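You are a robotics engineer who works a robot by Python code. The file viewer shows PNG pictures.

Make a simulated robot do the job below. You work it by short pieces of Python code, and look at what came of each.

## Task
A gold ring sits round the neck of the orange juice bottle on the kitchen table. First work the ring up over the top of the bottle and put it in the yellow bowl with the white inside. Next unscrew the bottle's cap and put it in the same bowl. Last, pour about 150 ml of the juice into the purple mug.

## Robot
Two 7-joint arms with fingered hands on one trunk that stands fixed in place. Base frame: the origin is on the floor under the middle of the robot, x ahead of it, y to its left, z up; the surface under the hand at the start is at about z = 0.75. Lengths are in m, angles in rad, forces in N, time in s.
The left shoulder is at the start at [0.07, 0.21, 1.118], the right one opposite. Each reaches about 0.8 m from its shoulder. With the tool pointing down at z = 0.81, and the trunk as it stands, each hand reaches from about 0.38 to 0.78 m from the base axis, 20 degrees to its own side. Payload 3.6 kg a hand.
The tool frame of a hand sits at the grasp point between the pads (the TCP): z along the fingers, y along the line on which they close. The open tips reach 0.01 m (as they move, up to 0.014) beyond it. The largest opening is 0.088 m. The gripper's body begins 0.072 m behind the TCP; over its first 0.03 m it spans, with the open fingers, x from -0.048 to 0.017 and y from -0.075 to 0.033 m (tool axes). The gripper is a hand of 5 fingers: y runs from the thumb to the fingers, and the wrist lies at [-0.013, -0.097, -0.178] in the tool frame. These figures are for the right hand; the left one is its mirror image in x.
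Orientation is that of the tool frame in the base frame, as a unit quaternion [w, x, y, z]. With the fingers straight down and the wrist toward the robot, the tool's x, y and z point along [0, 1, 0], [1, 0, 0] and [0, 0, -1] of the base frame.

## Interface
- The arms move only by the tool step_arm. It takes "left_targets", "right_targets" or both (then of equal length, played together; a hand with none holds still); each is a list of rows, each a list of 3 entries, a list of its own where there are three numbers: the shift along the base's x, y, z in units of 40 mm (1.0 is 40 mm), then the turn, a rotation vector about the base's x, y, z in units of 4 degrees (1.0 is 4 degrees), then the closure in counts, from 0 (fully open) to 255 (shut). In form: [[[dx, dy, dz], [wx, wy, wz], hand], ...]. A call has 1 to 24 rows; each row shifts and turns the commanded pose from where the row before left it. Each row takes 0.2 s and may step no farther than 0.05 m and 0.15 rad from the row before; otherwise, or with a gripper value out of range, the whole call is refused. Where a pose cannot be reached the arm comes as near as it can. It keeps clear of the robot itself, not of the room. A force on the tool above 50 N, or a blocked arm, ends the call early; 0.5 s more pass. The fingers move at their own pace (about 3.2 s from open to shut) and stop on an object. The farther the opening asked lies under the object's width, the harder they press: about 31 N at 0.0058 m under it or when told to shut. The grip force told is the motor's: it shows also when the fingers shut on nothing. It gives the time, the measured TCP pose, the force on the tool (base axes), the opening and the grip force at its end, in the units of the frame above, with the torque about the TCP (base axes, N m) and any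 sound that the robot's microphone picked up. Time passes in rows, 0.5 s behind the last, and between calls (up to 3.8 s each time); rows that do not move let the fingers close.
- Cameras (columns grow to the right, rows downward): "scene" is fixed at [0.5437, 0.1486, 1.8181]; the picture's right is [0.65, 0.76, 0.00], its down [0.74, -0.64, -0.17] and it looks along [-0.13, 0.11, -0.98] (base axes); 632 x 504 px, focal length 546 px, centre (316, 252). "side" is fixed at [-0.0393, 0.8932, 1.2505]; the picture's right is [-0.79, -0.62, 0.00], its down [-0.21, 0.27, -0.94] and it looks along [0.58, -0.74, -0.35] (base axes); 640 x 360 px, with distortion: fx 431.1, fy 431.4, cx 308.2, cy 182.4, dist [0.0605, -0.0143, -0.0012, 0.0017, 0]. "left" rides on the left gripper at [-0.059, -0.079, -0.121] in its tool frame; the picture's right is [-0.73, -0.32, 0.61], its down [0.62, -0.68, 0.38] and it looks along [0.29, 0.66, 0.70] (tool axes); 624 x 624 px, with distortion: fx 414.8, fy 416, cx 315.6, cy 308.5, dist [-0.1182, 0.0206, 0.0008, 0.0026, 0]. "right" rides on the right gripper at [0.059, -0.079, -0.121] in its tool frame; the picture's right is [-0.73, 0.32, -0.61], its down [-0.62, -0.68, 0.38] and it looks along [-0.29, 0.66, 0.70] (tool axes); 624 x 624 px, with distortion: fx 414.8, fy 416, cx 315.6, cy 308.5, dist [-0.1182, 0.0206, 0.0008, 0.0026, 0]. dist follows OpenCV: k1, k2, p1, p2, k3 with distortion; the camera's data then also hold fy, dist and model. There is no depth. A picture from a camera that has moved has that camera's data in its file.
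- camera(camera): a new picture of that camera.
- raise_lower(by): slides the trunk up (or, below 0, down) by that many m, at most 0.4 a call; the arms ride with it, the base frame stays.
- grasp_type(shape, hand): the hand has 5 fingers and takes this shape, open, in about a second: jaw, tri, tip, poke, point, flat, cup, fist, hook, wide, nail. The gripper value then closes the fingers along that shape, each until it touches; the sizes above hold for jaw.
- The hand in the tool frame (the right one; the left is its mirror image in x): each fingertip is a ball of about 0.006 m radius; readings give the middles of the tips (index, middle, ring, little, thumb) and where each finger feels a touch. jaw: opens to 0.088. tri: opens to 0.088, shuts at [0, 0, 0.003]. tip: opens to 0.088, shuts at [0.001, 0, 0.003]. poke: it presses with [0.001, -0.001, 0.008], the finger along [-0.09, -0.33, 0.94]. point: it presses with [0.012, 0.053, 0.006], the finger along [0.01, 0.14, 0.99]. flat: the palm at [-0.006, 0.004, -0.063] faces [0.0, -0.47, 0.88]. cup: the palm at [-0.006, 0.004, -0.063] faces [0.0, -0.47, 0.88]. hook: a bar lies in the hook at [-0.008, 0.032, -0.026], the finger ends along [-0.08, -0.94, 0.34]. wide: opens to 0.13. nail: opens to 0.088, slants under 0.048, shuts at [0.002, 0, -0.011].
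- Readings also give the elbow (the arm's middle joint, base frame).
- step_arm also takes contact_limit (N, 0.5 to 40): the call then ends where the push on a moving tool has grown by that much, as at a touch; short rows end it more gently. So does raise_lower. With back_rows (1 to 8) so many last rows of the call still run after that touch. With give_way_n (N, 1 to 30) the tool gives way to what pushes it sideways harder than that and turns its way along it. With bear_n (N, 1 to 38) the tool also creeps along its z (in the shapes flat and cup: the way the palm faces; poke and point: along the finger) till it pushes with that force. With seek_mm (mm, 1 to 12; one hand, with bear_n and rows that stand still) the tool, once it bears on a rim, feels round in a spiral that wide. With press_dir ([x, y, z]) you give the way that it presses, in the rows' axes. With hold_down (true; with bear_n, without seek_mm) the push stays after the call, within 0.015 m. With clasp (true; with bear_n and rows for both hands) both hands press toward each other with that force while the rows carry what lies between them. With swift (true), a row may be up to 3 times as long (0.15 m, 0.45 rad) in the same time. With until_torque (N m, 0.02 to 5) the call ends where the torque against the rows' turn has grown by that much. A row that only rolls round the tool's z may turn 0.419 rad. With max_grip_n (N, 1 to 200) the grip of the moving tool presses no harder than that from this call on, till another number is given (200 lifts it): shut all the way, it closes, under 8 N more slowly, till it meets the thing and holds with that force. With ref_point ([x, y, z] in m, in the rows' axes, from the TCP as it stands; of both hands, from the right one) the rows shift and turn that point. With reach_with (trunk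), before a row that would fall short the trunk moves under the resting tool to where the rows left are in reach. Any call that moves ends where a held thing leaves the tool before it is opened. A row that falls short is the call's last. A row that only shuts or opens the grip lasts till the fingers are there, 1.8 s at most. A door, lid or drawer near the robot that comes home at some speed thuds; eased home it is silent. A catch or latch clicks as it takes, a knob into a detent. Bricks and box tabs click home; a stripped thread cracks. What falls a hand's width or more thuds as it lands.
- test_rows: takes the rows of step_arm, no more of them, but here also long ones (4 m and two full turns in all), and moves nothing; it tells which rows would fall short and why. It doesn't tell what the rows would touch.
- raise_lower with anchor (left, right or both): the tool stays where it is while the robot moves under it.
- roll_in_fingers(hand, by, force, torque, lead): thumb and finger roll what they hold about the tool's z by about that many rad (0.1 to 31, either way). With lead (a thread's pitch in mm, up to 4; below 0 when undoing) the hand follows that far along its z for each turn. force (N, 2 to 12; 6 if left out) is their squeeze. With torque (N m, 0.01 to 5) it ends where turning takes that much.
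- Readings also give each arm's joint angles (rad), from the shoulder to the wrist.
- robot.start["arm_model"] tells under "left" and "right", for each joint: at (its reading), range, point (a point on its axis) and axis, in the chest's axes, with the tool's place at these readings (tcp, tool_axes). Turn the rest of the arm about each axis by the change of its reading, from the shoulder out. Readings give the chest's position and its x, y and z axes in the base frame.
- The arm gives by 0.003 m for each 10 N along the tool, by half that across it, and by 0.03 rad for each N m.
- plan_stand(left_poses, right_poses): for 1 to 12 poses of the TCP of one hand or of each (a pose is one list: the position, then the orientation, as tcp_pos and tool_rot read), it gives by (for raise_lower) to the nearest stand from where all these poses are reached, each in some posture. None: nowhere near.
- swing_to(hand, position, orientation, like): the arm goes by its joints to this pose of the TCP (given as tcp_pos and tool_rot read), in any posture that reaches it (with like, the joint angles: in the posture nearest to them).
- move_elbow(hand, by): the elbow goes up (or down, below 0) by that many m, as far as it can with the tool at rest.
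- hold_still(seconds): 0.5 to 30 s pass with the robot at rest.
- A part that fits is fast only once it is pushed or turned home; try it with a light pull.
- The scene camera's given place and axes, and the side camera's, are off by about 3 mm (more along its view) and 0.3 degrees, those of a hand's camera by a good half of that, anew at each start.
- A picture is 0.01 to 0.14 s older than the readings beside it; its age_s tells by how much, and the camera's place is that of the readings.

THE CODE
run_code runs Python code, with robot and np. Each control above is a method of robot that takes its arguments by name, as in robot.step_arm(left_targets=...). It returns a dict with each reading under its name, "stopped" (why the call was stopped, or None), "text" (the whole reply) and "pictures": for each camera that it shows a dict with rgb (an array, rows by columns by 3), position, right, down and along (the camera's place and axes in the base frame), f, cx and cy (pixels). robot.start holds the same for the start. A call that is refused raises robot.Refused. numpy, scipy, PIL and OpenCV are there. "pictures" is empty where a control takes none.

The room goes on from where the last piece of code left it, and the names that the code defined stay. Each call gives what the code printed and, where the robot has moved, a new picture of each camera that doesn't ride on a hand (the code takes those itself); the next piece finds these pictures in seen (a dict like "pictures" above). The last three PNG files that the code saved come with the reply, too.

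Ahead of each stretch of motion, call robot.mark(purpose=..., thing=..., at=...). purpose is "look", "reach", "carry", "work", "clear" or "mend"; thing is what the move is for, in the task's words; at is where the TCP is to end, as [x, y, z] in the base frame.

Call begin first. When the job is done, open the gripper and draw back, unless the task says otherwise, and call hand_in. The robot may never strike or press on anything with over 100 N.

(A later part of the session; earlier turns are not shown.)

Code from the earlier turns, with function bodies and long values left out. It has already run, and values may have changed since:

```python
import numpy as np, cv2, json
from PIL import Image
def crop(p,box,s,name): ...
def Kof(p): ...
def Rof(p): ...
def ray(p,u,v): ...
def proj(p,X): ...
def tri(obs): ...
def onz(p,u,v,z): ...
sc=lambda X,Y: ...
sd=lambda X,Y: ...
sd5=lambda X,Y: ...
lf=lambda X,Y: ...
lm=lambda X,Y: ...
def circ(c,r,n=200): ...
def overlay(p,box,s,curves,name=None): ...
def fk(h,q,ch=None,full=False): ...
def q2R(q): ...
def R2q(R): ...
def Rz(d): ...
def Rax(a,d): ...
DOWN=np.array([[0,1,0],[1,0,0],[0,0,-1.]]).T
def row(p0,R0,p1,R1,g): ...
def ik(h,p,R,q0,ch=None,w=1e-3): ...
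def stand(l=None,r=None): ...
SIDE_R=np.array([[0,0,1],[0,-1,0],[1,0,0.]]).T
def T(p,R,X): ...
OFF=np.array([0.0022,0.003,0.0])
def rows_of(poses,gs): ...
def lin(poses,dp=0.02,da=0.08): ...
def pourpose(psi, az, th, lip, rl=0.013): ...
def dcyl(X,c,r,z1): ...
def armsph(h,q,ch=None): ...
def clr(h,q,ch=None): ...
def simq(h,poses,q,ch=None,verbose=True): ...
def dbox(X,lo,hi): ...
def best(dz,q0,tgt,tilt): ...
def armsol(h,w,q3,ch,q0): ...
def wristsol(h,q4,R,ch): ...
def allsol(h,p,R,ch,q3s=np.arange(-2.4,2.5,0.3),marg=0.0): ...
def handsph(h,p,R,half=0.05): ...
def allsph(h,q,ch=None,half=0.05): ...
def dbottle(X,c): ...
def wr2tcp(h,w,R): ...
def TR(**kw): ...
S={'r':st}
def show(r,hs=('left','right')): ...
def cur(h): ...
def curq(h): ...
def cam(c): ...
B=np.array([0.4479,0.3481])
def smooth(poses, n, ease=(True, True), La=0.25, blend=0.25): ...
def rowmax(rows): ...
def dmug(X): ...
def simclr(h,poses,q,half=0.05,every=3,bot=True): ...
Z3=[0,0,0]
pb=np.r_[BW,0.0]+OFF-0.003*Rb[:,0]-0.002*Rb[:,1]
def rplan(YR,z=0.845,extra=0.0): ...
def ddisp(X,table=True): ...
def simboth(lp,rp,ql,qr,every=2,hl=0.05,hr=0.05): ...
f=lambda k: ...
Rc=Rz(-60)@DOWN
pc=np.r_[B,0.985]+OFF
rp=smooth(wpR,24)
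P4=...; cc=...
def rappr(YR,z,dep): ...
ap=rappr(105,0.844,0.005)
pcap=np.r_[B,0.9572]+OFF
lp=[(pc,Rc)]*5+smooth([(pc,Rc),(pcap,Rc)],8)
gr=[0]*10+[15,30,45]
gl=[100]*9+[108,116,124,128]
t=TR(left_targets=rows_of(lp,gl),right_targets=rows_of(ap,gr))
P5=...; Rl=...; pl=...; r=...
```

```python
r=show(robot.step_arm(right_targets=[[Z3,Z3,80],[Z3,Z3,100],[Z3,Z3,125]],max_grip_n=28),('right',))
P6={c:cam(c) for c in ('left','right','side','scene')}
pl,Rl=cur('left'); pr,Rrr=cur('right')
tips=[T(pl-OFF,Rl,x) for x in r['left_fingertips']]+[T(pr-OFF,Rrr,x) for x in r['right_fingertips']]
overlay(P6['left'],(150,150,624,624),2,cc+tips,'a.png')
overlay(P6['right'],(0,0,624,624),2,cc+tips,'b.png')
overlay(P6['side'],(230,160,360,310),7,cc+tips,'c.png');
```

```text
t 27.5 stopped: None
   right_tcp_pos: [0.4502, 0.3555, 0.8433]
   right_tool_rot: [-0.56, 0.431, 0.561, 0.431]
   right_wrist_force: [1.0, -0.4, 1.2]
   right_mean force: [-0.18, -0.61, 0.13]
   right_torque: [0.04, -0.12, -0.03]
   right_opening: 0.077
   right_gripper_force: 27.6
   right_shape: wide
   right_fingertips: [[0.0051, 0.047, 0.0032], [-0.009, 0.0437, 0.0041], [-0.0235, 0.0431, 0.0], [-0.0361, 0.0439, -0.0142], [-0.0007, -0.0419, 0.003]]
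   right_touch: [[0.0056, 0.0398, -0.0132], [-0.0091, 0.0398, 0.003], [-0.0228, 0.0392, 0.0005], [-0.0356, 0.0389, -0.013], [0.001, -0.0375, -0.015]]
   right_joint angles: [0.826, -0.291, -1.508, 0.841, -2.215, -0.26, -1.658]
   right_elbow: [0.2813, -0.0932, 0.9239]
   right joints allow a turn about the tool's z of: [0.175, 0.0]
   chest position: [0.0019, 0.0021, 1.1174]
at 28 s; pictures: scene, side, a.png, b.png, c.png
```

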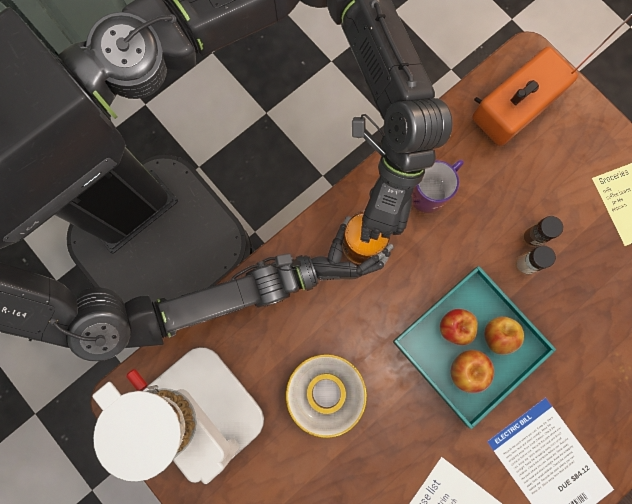

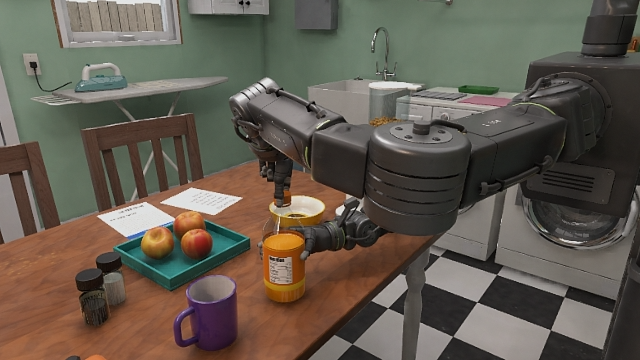

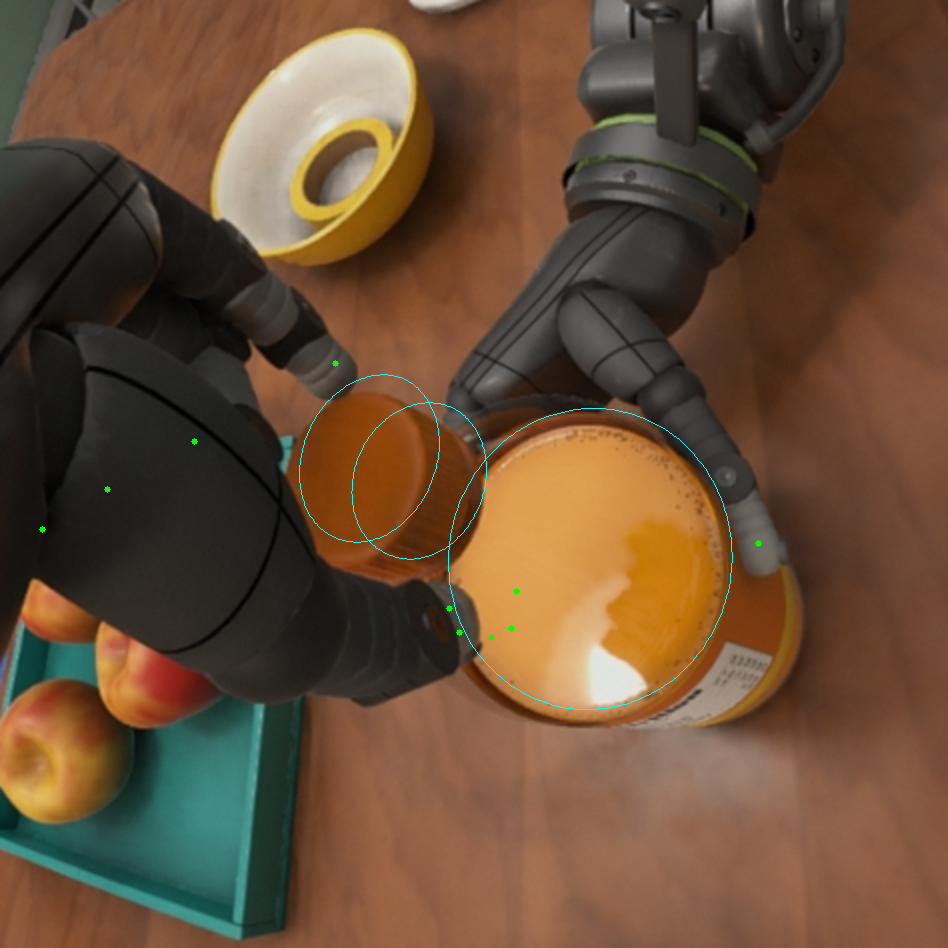

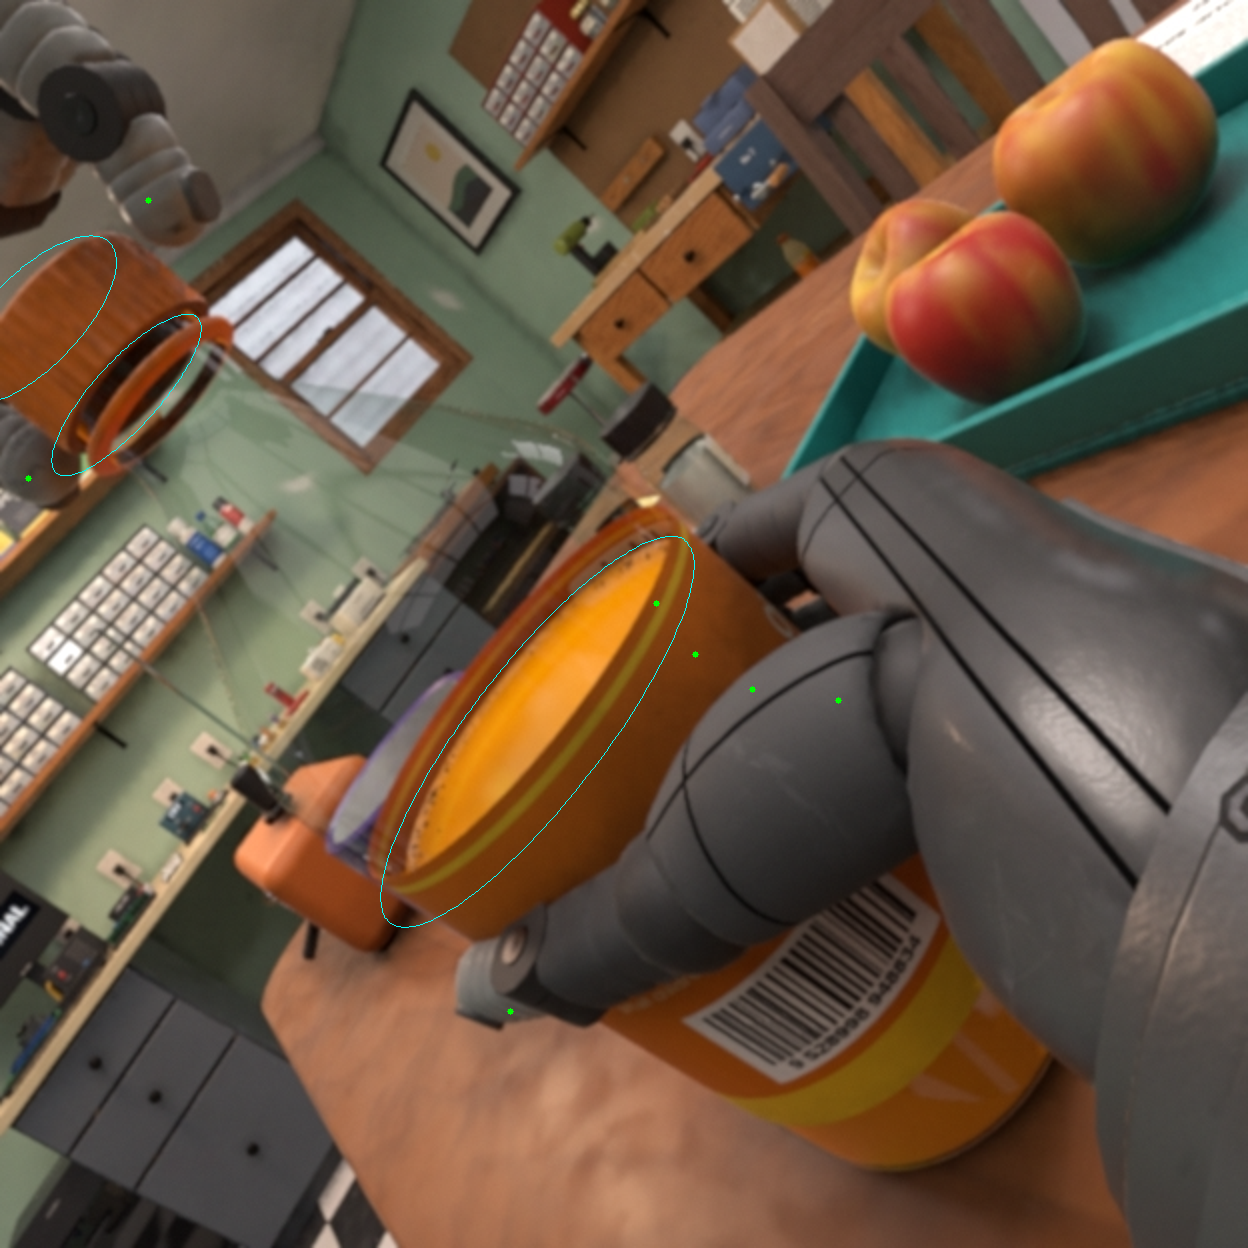

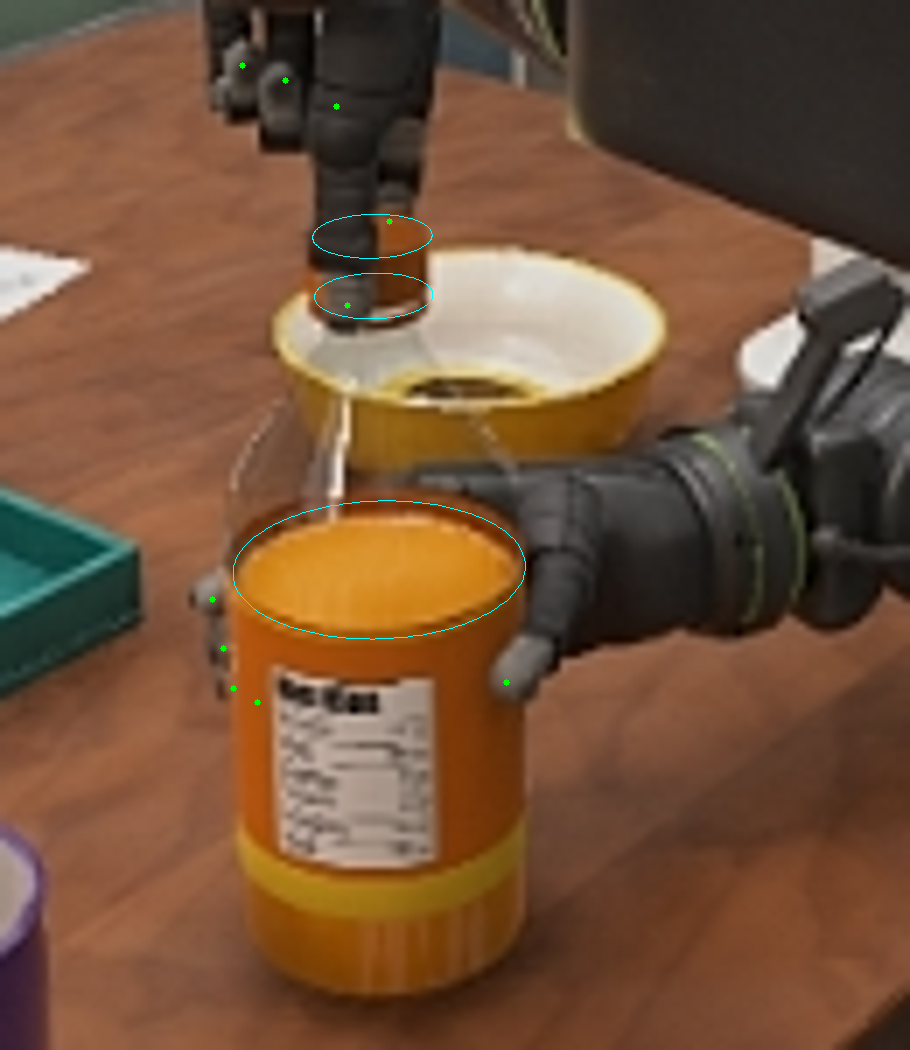

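```python
box=(280,320,410,450)
a=overlay(P5['left'],box,5,[]); b=overlay(P6['left'],box,5,[])
Image.fromarray(np.clip(np.hstack([a,b])*1.6,0,255).astype(np.uint8)).save('a.png')
print(r['left_tcp_pos'],P5['left']['position'],P6['left']['position'])
print(onz(P6['left'],150+353/2,150+478/2,0.9613)-onz(P6['left'],150+367/2,150+465/2,0.9613))
for y in (-40,-20,0,10,20,30):
    print(y,TR(left_targets=rows_of([(pcap,Rc),(pcap,Rz(y)@DOWN)],128))[:100])
seq=[(pcap,Rc),(pcap,Rz(0)@DOWN),(pcap+[0,0,0.04],Rz(0)@DOWN),(np.r_[0.505,0.255,0.975],DOWN),(pb+[0,0,0.86],DOWN),(pb+[0,0,0.78],DOWN)]
print(TR(left_targets=rows_of(seq,128))); simq('left',seq,curq('left'));
```

```text
[0.4504, 0.3518, 0.9574] [0.36   0.3894 1.0778] [0.3601 0.3893 1.0781]
[0.0029 0.0021 0.    ]
-40 every row is in reach
-20 every row is in reach
0 every row is in reach
10 every row is in reach
20 every row is in reach
30 every row is in reach
every row is in reach
[0.45  0.351 0.957] q [ 1.27  1.55 -1.21  2.2   1.19 -1.12  0.74] elbow [0.1  0.52 1.12] wrist [0.35 0.36 1.14] err 0.0000 clr 0.323
[0.45  0.351 0.997] q [ 1.35  1.53 -1.14  2.19  1.28 -1.24  0.69] elbow [0.11 0.52 1.12] wrist [0.35 0.36 1.18] err 0.0000 clr 0.336
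[0.505 0.255 0.975] q [ 1.35  1.16 -1.2   2.12  1.07 -1.38  0.94] elbow [0.22 0.48 1.1 ] wrist [0.41 0.27 1.15] err 0.0000 clr 0.254
[0.619 0.109 0.86 ] q [ 1.25  0.55 -1.36  1.55  0.75 -1.25  1.05] elbow [0.33 0.35 1.04] wrist [0.52 0.12 1.04] err 0.0000 clr 0.103
[0.619 0.109 0.78 ] q [ 1.13  0.51 -1.42  1.44  0.63 -1.1   1.1 ] elbow [0.33 0.34 1.  ] wrist [0.52 0.12 0.96] err 0.0000 clr 0.103
at 28 s; pictures: scene, side, a.png
```

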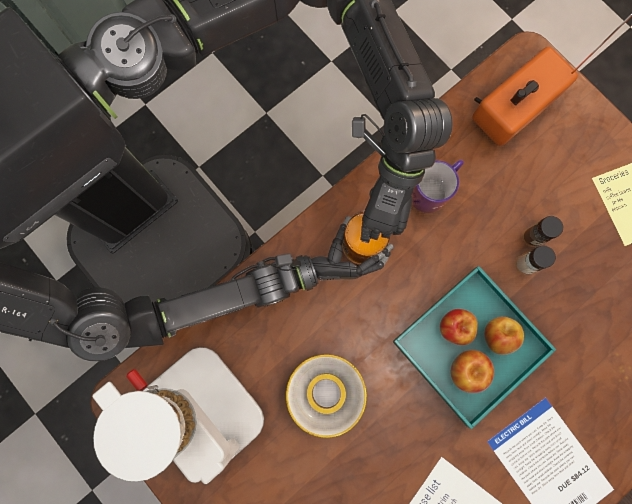

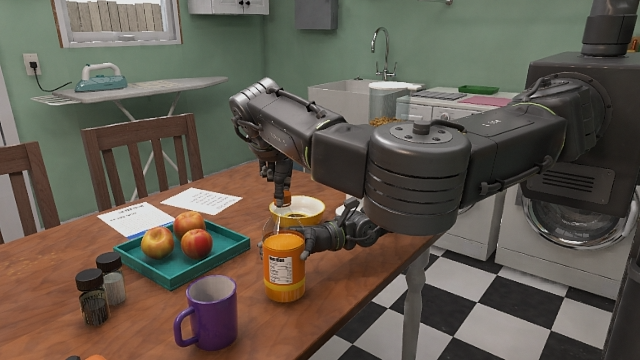

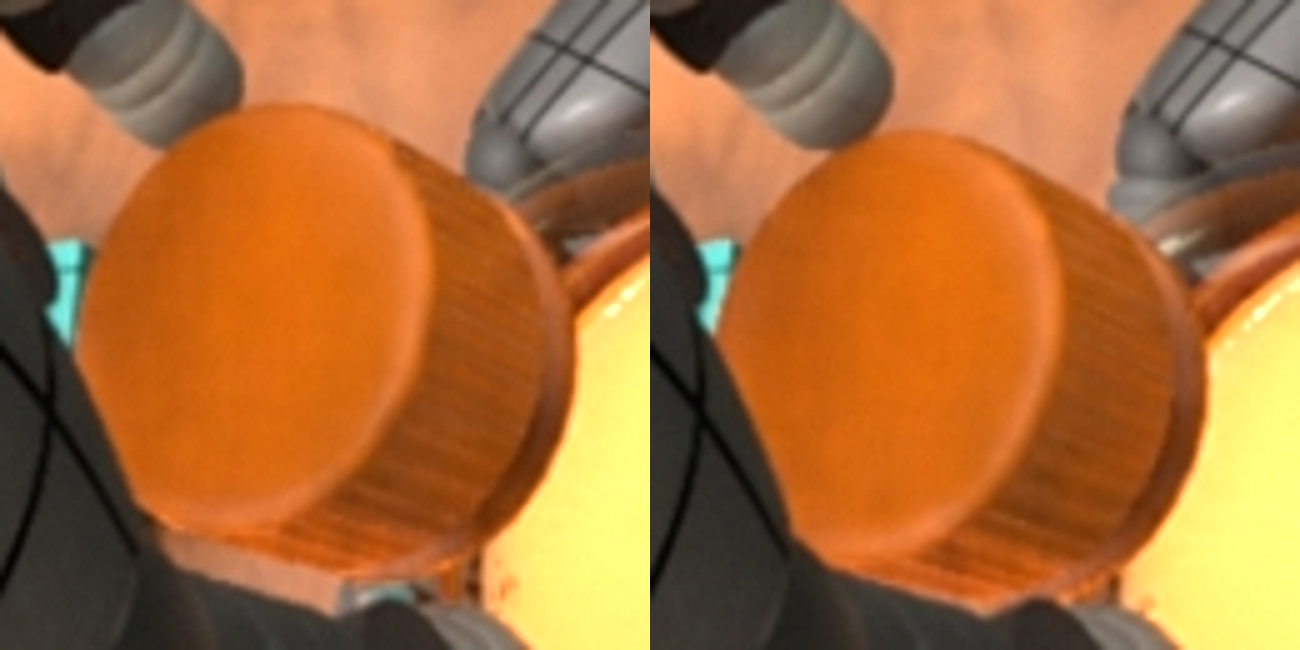

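```python
robot.mark(purpose='reach',thing="bottle's cap",at=(pcap+0.001*Rc[:,0]).tolist())
d=(0.001*Rc[:,0]/0.04).tolist()
r=show(robot.step_arm(left_targets=[[d,Z3,150],[Z3,Z3,200],[Z3,Z3,200]],max_grip_n=30))
P7={c:cam(c) for c in ('left','right')}
overlay(P7['left'],(250,290,450,490),4,[],'a.png')
overlay(P7['right'],(0,40,220,280),4,[],'b.png');
```

```text
t 29.5 stopped: None
   left_tcp_pos: [0.4516, 0.352, 0.9573]
   left_tool_rot: [0.0, 0.965, 0.262, 0.003]
   left_wrist_force: [-0.1, 0.9, 0.4]
   left_mean force: [-0.23, 1.13, -0.2]
   left_torque: [0.03, -0.02, 0.08]
   left_opening: 0.0222
   left_gripper_force: 18.0
   left_shape: tip
   left_fingertips: [[-0.0005, 0.0186, 0.0026], [0.0064, -0.0028, -0.0479], [0.0204, -0.0054, -0.0533], [0.0293, -0.0057, -0.058], [-0.001, -0.0183, 0.0019]]
   left_touch: [[-0.0006, 0.0159, 0.0031], -, -, -, [-0.0017, -0.015, 0.0023]]
   left_joint angles: [1.278, 1.473, -1.197, 1.833, 1.99, -1.159, -0.763]
   left_elbow: [0.128, 0.514, 1.1102]
   right_tcp_pos: [0.45, 0.3554, 0.8432]
   right_tool_rot: [-0.559, 0.432, 0.561, 0.432]
   right_wrist_force: [1.0, -2.4, 0.9]
   right_mean force: [0.48, -2.52, 0.86]
   right_torque: [0.06, -0.06, -0.08]
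   right_opening: 0.077
   right_gripper_force: 27.9
   right_shape: wide
   right_fingertips: [[0.0051, 0.047, 0.0032], [-0.009, 0.0437, 0.0041], [-0.0235, 0.0431, 0.0], [-0.0361, 0.0439, -0.0142], [-0.0007, -0.0419, 0.003]]
   right_touch: [[0.0065, 0.0398, -0.0124], [-0.0094, 0.0389, 0.0044], [-0.023, 0.0392, 0.0002], [-0.0357, 0.0383, -0.0134], [0.0012, -0.0365, -0.0154]]
   right_joint angles: [0.824, -0.29, -1.506, 0.841, -2.215, -0.26, -1.66]
   right_elbow: [0.2841, -0.0966, 0.9247]
   left joints allow a turn about the tool's z of: [0.349, -1.396]
   chest position: [0.0019, 0.0021, 1.1174]
at 30 s; pictures: scene, side, a.png, b.png
```

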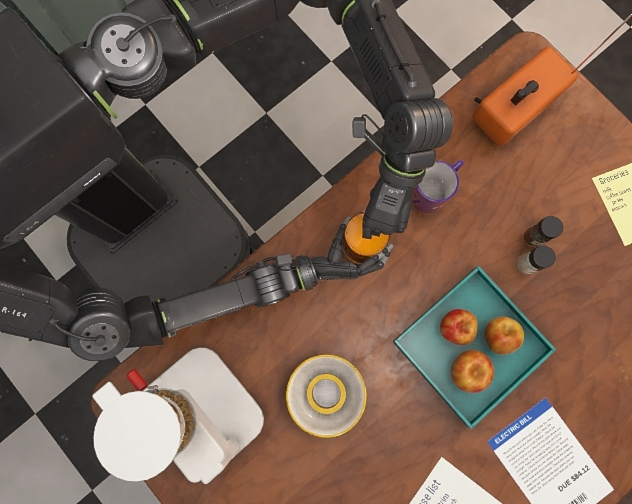

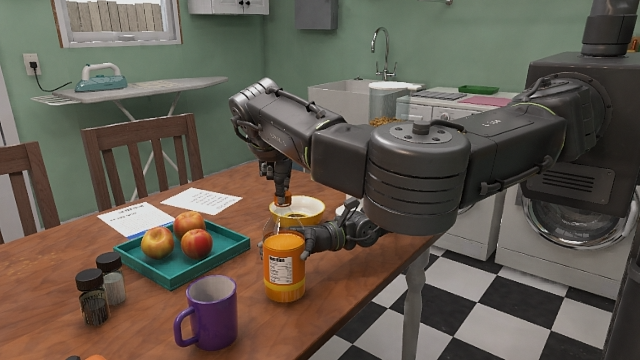

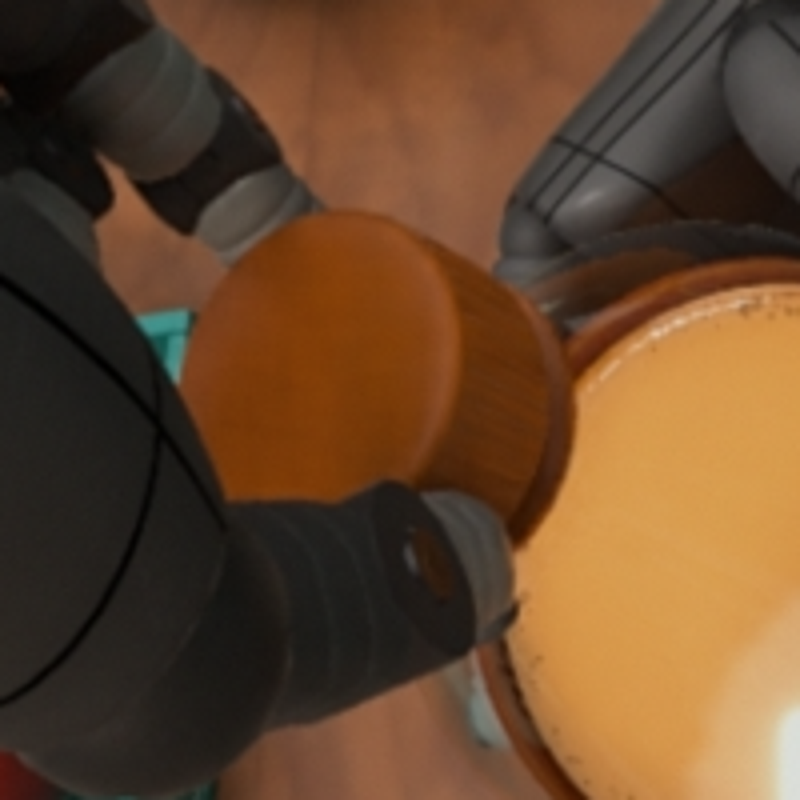

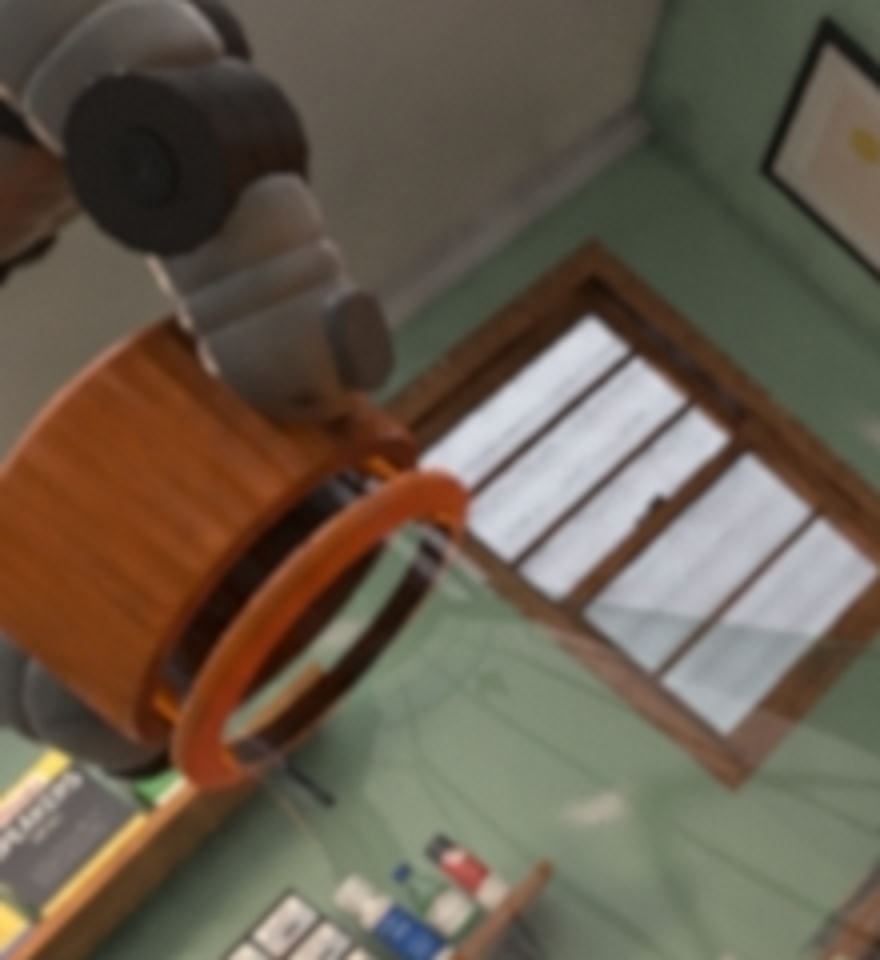

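```python
robot.mark(purpose='work',thing="bottle's cap",at=(cur('left')[0]+[0,0,0.003]).tolist())
ang=np.array([3,6,8,9,9,9,8,5,3.])
rows=[[[0,0,0.003*a/360/0.04],[0,0,a/4],230] for a in ang]
r=show(robot.step_arm(left_targets=rows,until_torque=1.5))
P8={c:cam(c) for c in ('left','right')}
overlay(P8['left'],(250,290,450,490),4,[],'a.png')
overlay(P8['right'],(0,40,220,280),4,[],'b.png');
```

```text
t 31.8 stopped: None
   left_tcp_pos: [0.4521, 0.352, 0.9569]
   left_tool_rot: [0.002, 0.712, 0.702, 0.0]
   left_wrist_force: [-1.1, -3.1, 0.0]
   left_torque: [-0.17, -0.1, -0.52]
   left_opening: 0.0183
   left_gripper_force: 29.8
   left_shape: tip
   left_fingertips: [[-0.004, 0.0117, 0.0024], [0.0074, -0.0019, -0.0494], [0.0204, -0.0037, -0.0554], [0.0309, -0.0036, -0.0601], [0.0175, -0.0171, -0.0007]]
   left_touch: [[-0.0021, 0.0111, 0.0013], -, -, -, [0.0152, -0.0146, -0.0016]]
   left_joint angles: [1.237, 1.557, -1.169, 2.206, 1.194, -1.114, 0.721]
   left_elbow: [0.1022, 0.516, 1.116]
   right_tcp_pos: [0.4483, 0.355, 0.8447]
   right_tool_rot: [0.565, -0.429, -0.563, -0.424]
   right_wrist_force: [1.7, 2.9, 1.9]
   right_torque: [-0.01, 0.15, 0.57]
   right_opening: 0.0777
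   right_gripper_force: 28.0
   right_shape: wide
   right_fingertips: [[0.005, 0.0452, 0.0045], [-0.0092, 0.0421, 0.0046], [-0.0231, 0.0425, 0.0012], [-0.0355, 0.0421, -0.0132], [0.0013, -0.0424, 0.0031]]
   right_touch: [[0.0064, 0.0371, -0.0117], [-0.0089, 0.0376, 0.0037], [-0.0224, 0.0382, -0.0001], [-0.0365, 0.0313, -0.0252], [0.0015, -0.0354, -0.0152]]
   right_joint angles: [0.843, -0.29, -1.534, 0.841, -2.213, -0.265, -1.623]
   right_elbow: [0.2841, -0.0952, 0.929]
   left joints allow a turn about the tool's z of: [1.396, -0.349]
   chest position: [0.002, 0.0025, 1.1174]
at 32 s; pictures: scene, side, a.png, b.png
```

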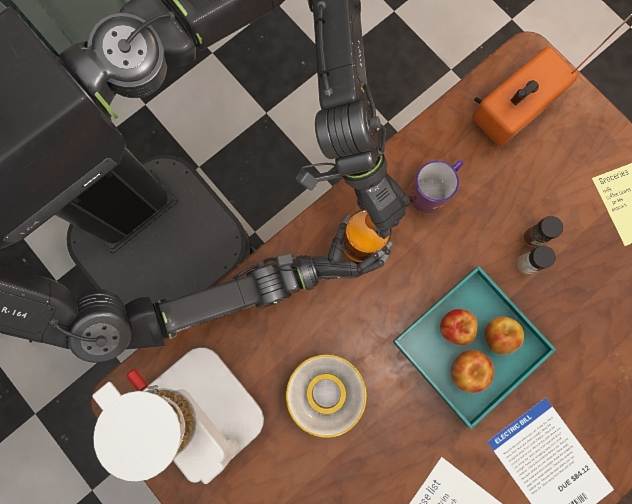

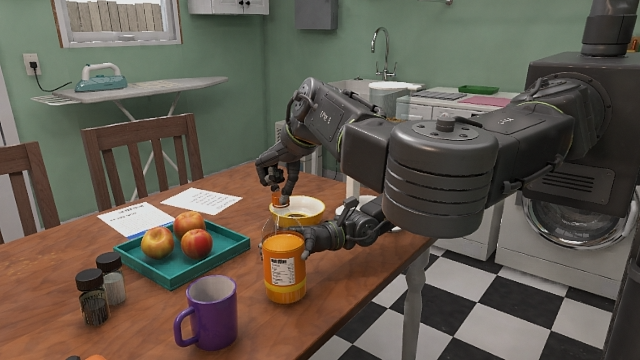

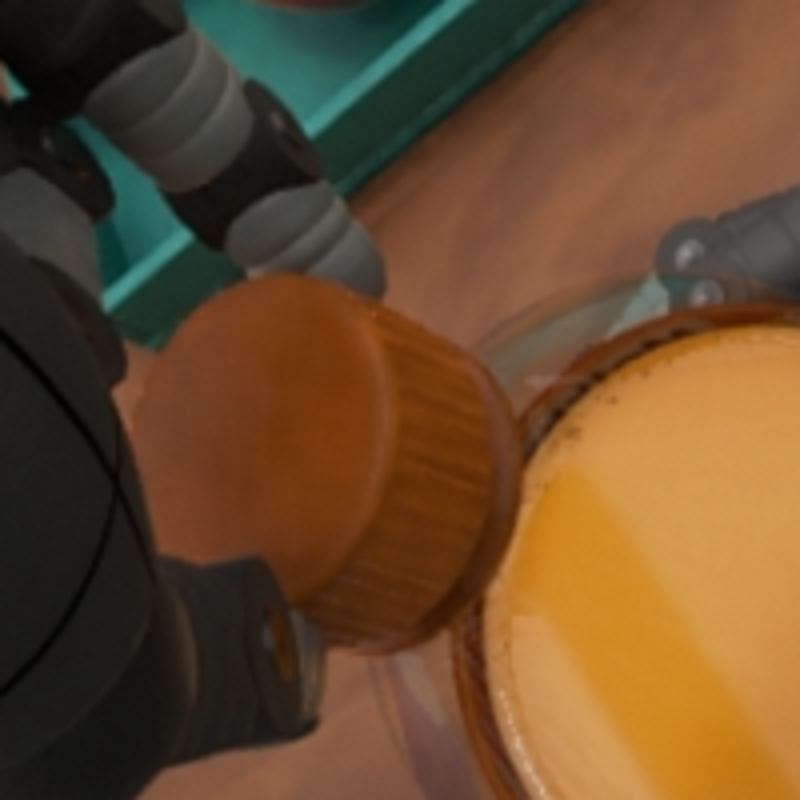

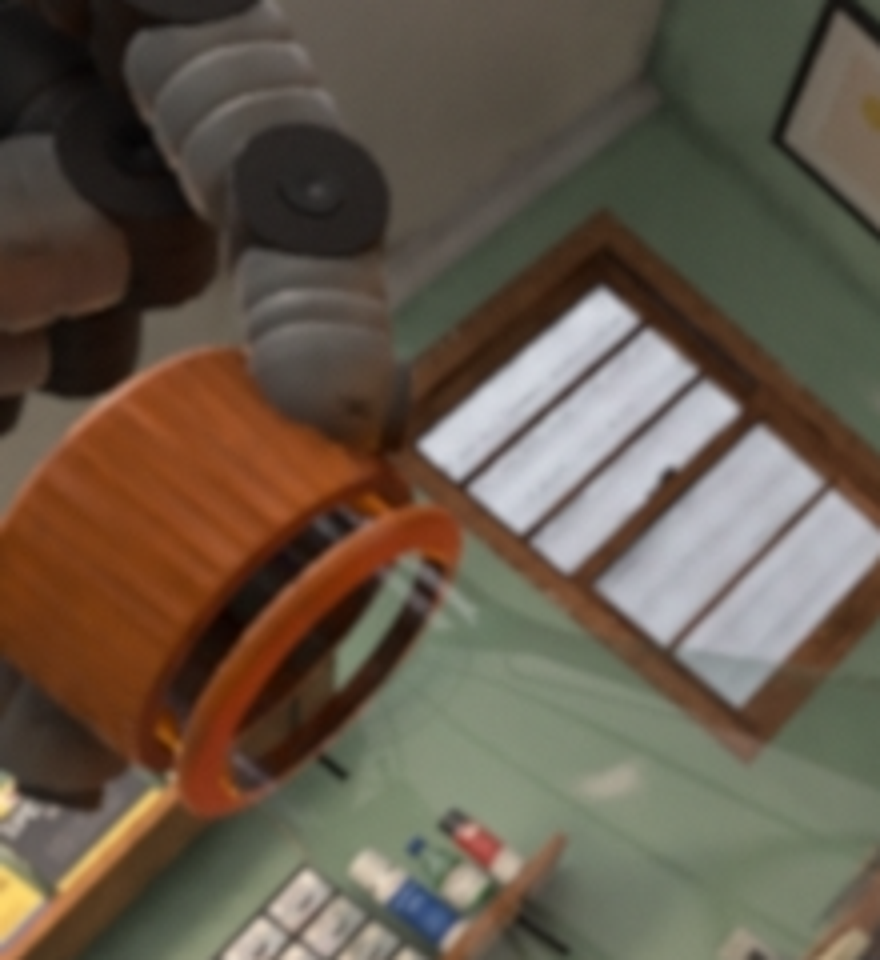

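```python
def rotcrop(p,c,ang=47,s=7,w=1000,h=640):
    Mx=cv2.getRotationMatrix2D(c,-ang,s); Mx[:,2]+=np.array([w/2,h/2])-np.array(c)
    im=cv2.warpAffine(p['rgb'],Mx,(w,h),flags=cv2.INTER_CUBIC).astype(float)
    bl=cv2.GaussianBlur(im,(0,0),25)
    return np.clip(bl*1.2+(im-bl)*3,0,255).astype(np.uint8)
Image.fromarray(np.vstack([rotcrop(P7['right'],(50,182)),rotcrop(P8['right'],(51,190))])).save('a.png')
a=overlay(P6['side'],(245,170,335,310),6,cc); b=overlay(seen['side'],(245,170,335,310),6,cc)
Image.fromarray(np.hstack([a,b])).save('b.png')
```

```text
at 32 s; pictures: a.png, b.png
```

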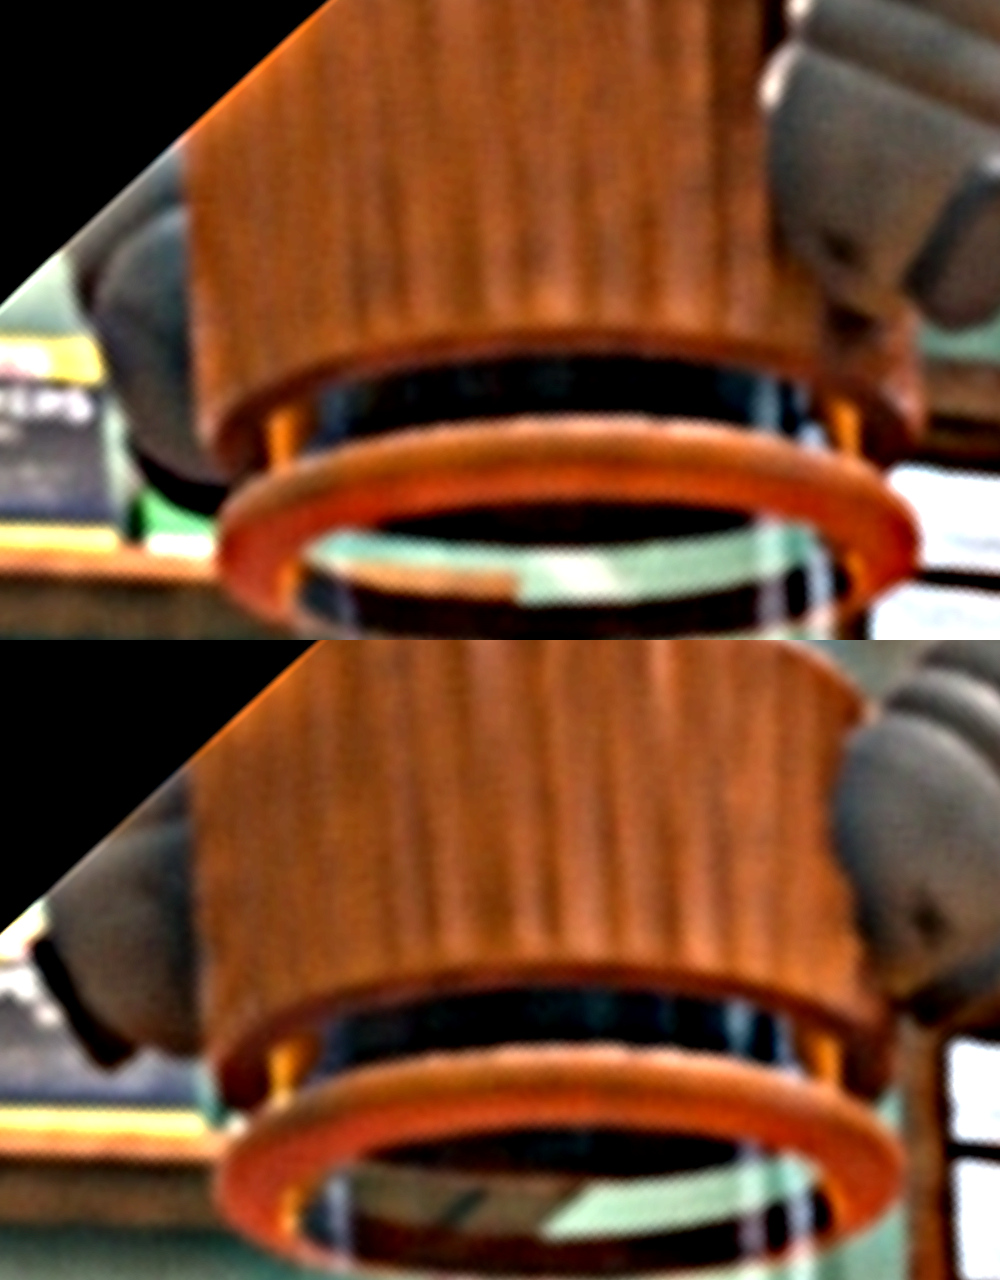

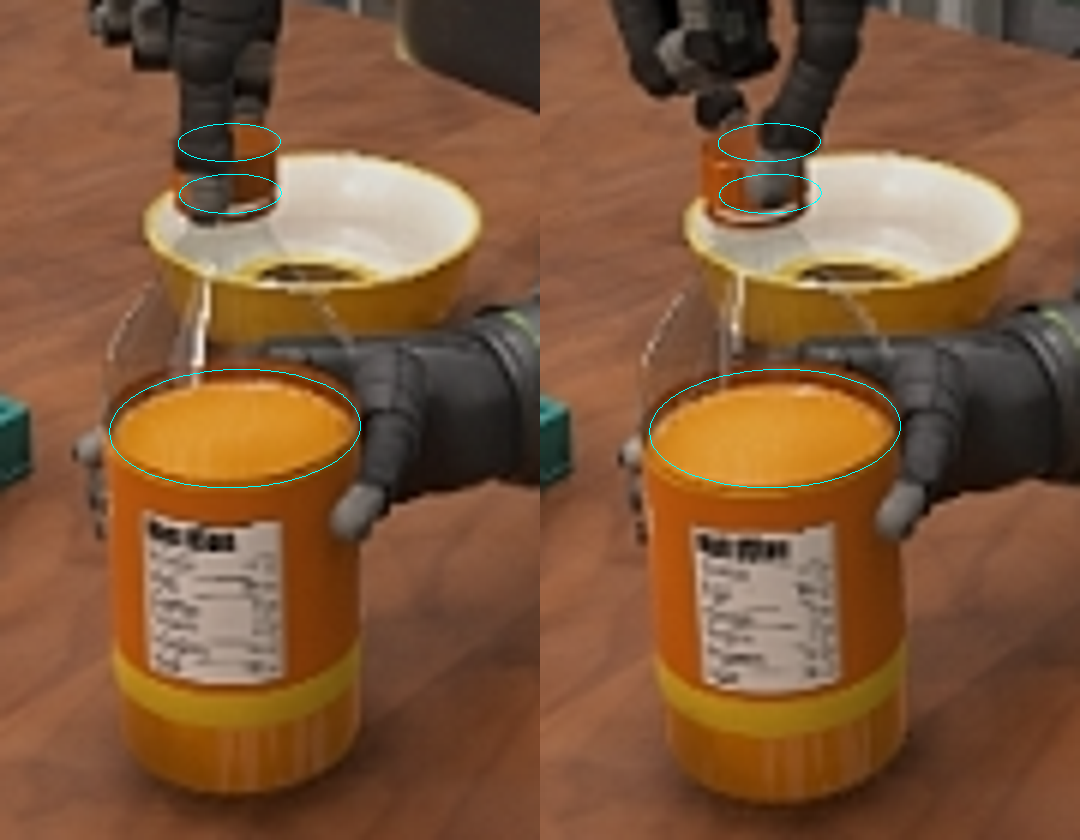

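```python
pl,Rl=cur('left')
robot.mark(purpose='mend',thing="bottle's cap",at=(pl+[0,0,0.02]).tolist())
ang=[4,8,9,9,9,8,8,7,5,3]
g=[230,230,230,200,150,110,80,60,60,60]
dz=[0,0,0,0,0,0,0.002,0.006,0.007,0.004]
rows=[[[0,0,z/0.04],[0,0,-a/4],gg] for a,gg,z in zip(ang,g,dz)]
t=TR(left_targets=rows);print(t,sum(ang))
if t.startswith('every'):
    r=robot.step_arm(left_targets=rows); print(r['stopped'])
    r=show(robot.grasp_type(shape='jaw',hand='left'))
    P9={c:cam(c) for c in ('left','right','side')}
    pl,Rl=cur('left')
    tips=[T(pl-OFF,Rl,x) for x in r['left_fingertips']]
    overlay(P9['left'],(250,270,470,540),4,cc+tips,'a.png')
    overlay(P9['right'],(0,0,624,624),2,cc+tips,'b.png');
    overlay(P9['side'],(230,160,360,310),7,cc+tips,'c.png');
```

```text
every row is in reach 70
None
t 35.3 stopped: None
   left_tcp_pos: [0.4505, 0.3523, 0.9769]
   left_tool_rot: [0.001, 0.985, 0.175, 0.003]
   left_wrist_force: [0.0, -1.0, -0.4]
   left_torque: [0.0, 0.03, 0.0]
   left_opening: 0.0792
   left_gripper_force: 0.0
   left_shape: jaw
   left_fingertips: [[-0.0045, 0.0481, 0.0024], [0.0088, 0.0441, 0.0047], [0.0228, 0.0419, 0.0016], [0.0356, 0.0403, -0.0118], [0.0008, -0.0501, 0.0012]]
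   left_joint angles: [1.346, 1.419, -1.197, 1.751, 2.068, -1.312, -0.923]
   left_elbow: [0.1423, 0.5125, 1.1096]
   right_tcp_pos: [0.4485, 0.355, 0.8428]
   right_tool_rot: [0.561, -0.431, -0.56, -0.43]
   right_wrist_force: [0.1, -0.4, 1.8]
   right_torque: [0.06, -0.03, 0.08]
   right_opening: 0.0784
   right_gripper_force: 28.1
   right_shape: wide
   right_fingertips: [[0.005, 0.0452, 0.0045], [-0.0092, 0.0421, 0.0046], [-0.0228, 0.0434, 0.0013], [-0.0364, 0.0425, -0.0122], [-0.0001, -0.0434, 0.0034]]
   right_touch: [[0.0061, 0.0381, -0.0096], [-0.0089, 0.0382, 0.0043], [-0.0235, 0.0391, 0.0005], [-0.0366, 0.0309, -0.0251], [0.0013, -0.0371, -0.0152]]
   right_joint angles: [0.826, -0.291, -1.51, 0.843, -2.213, -0.26, -1.653]
   right_elbow: [0.2813, -0.0936, 0.9255]
   chest position: [0.0016, 0.0022, 1.117]
at 36 s; pictures: scene, side, a.png, b.png, c.png
```

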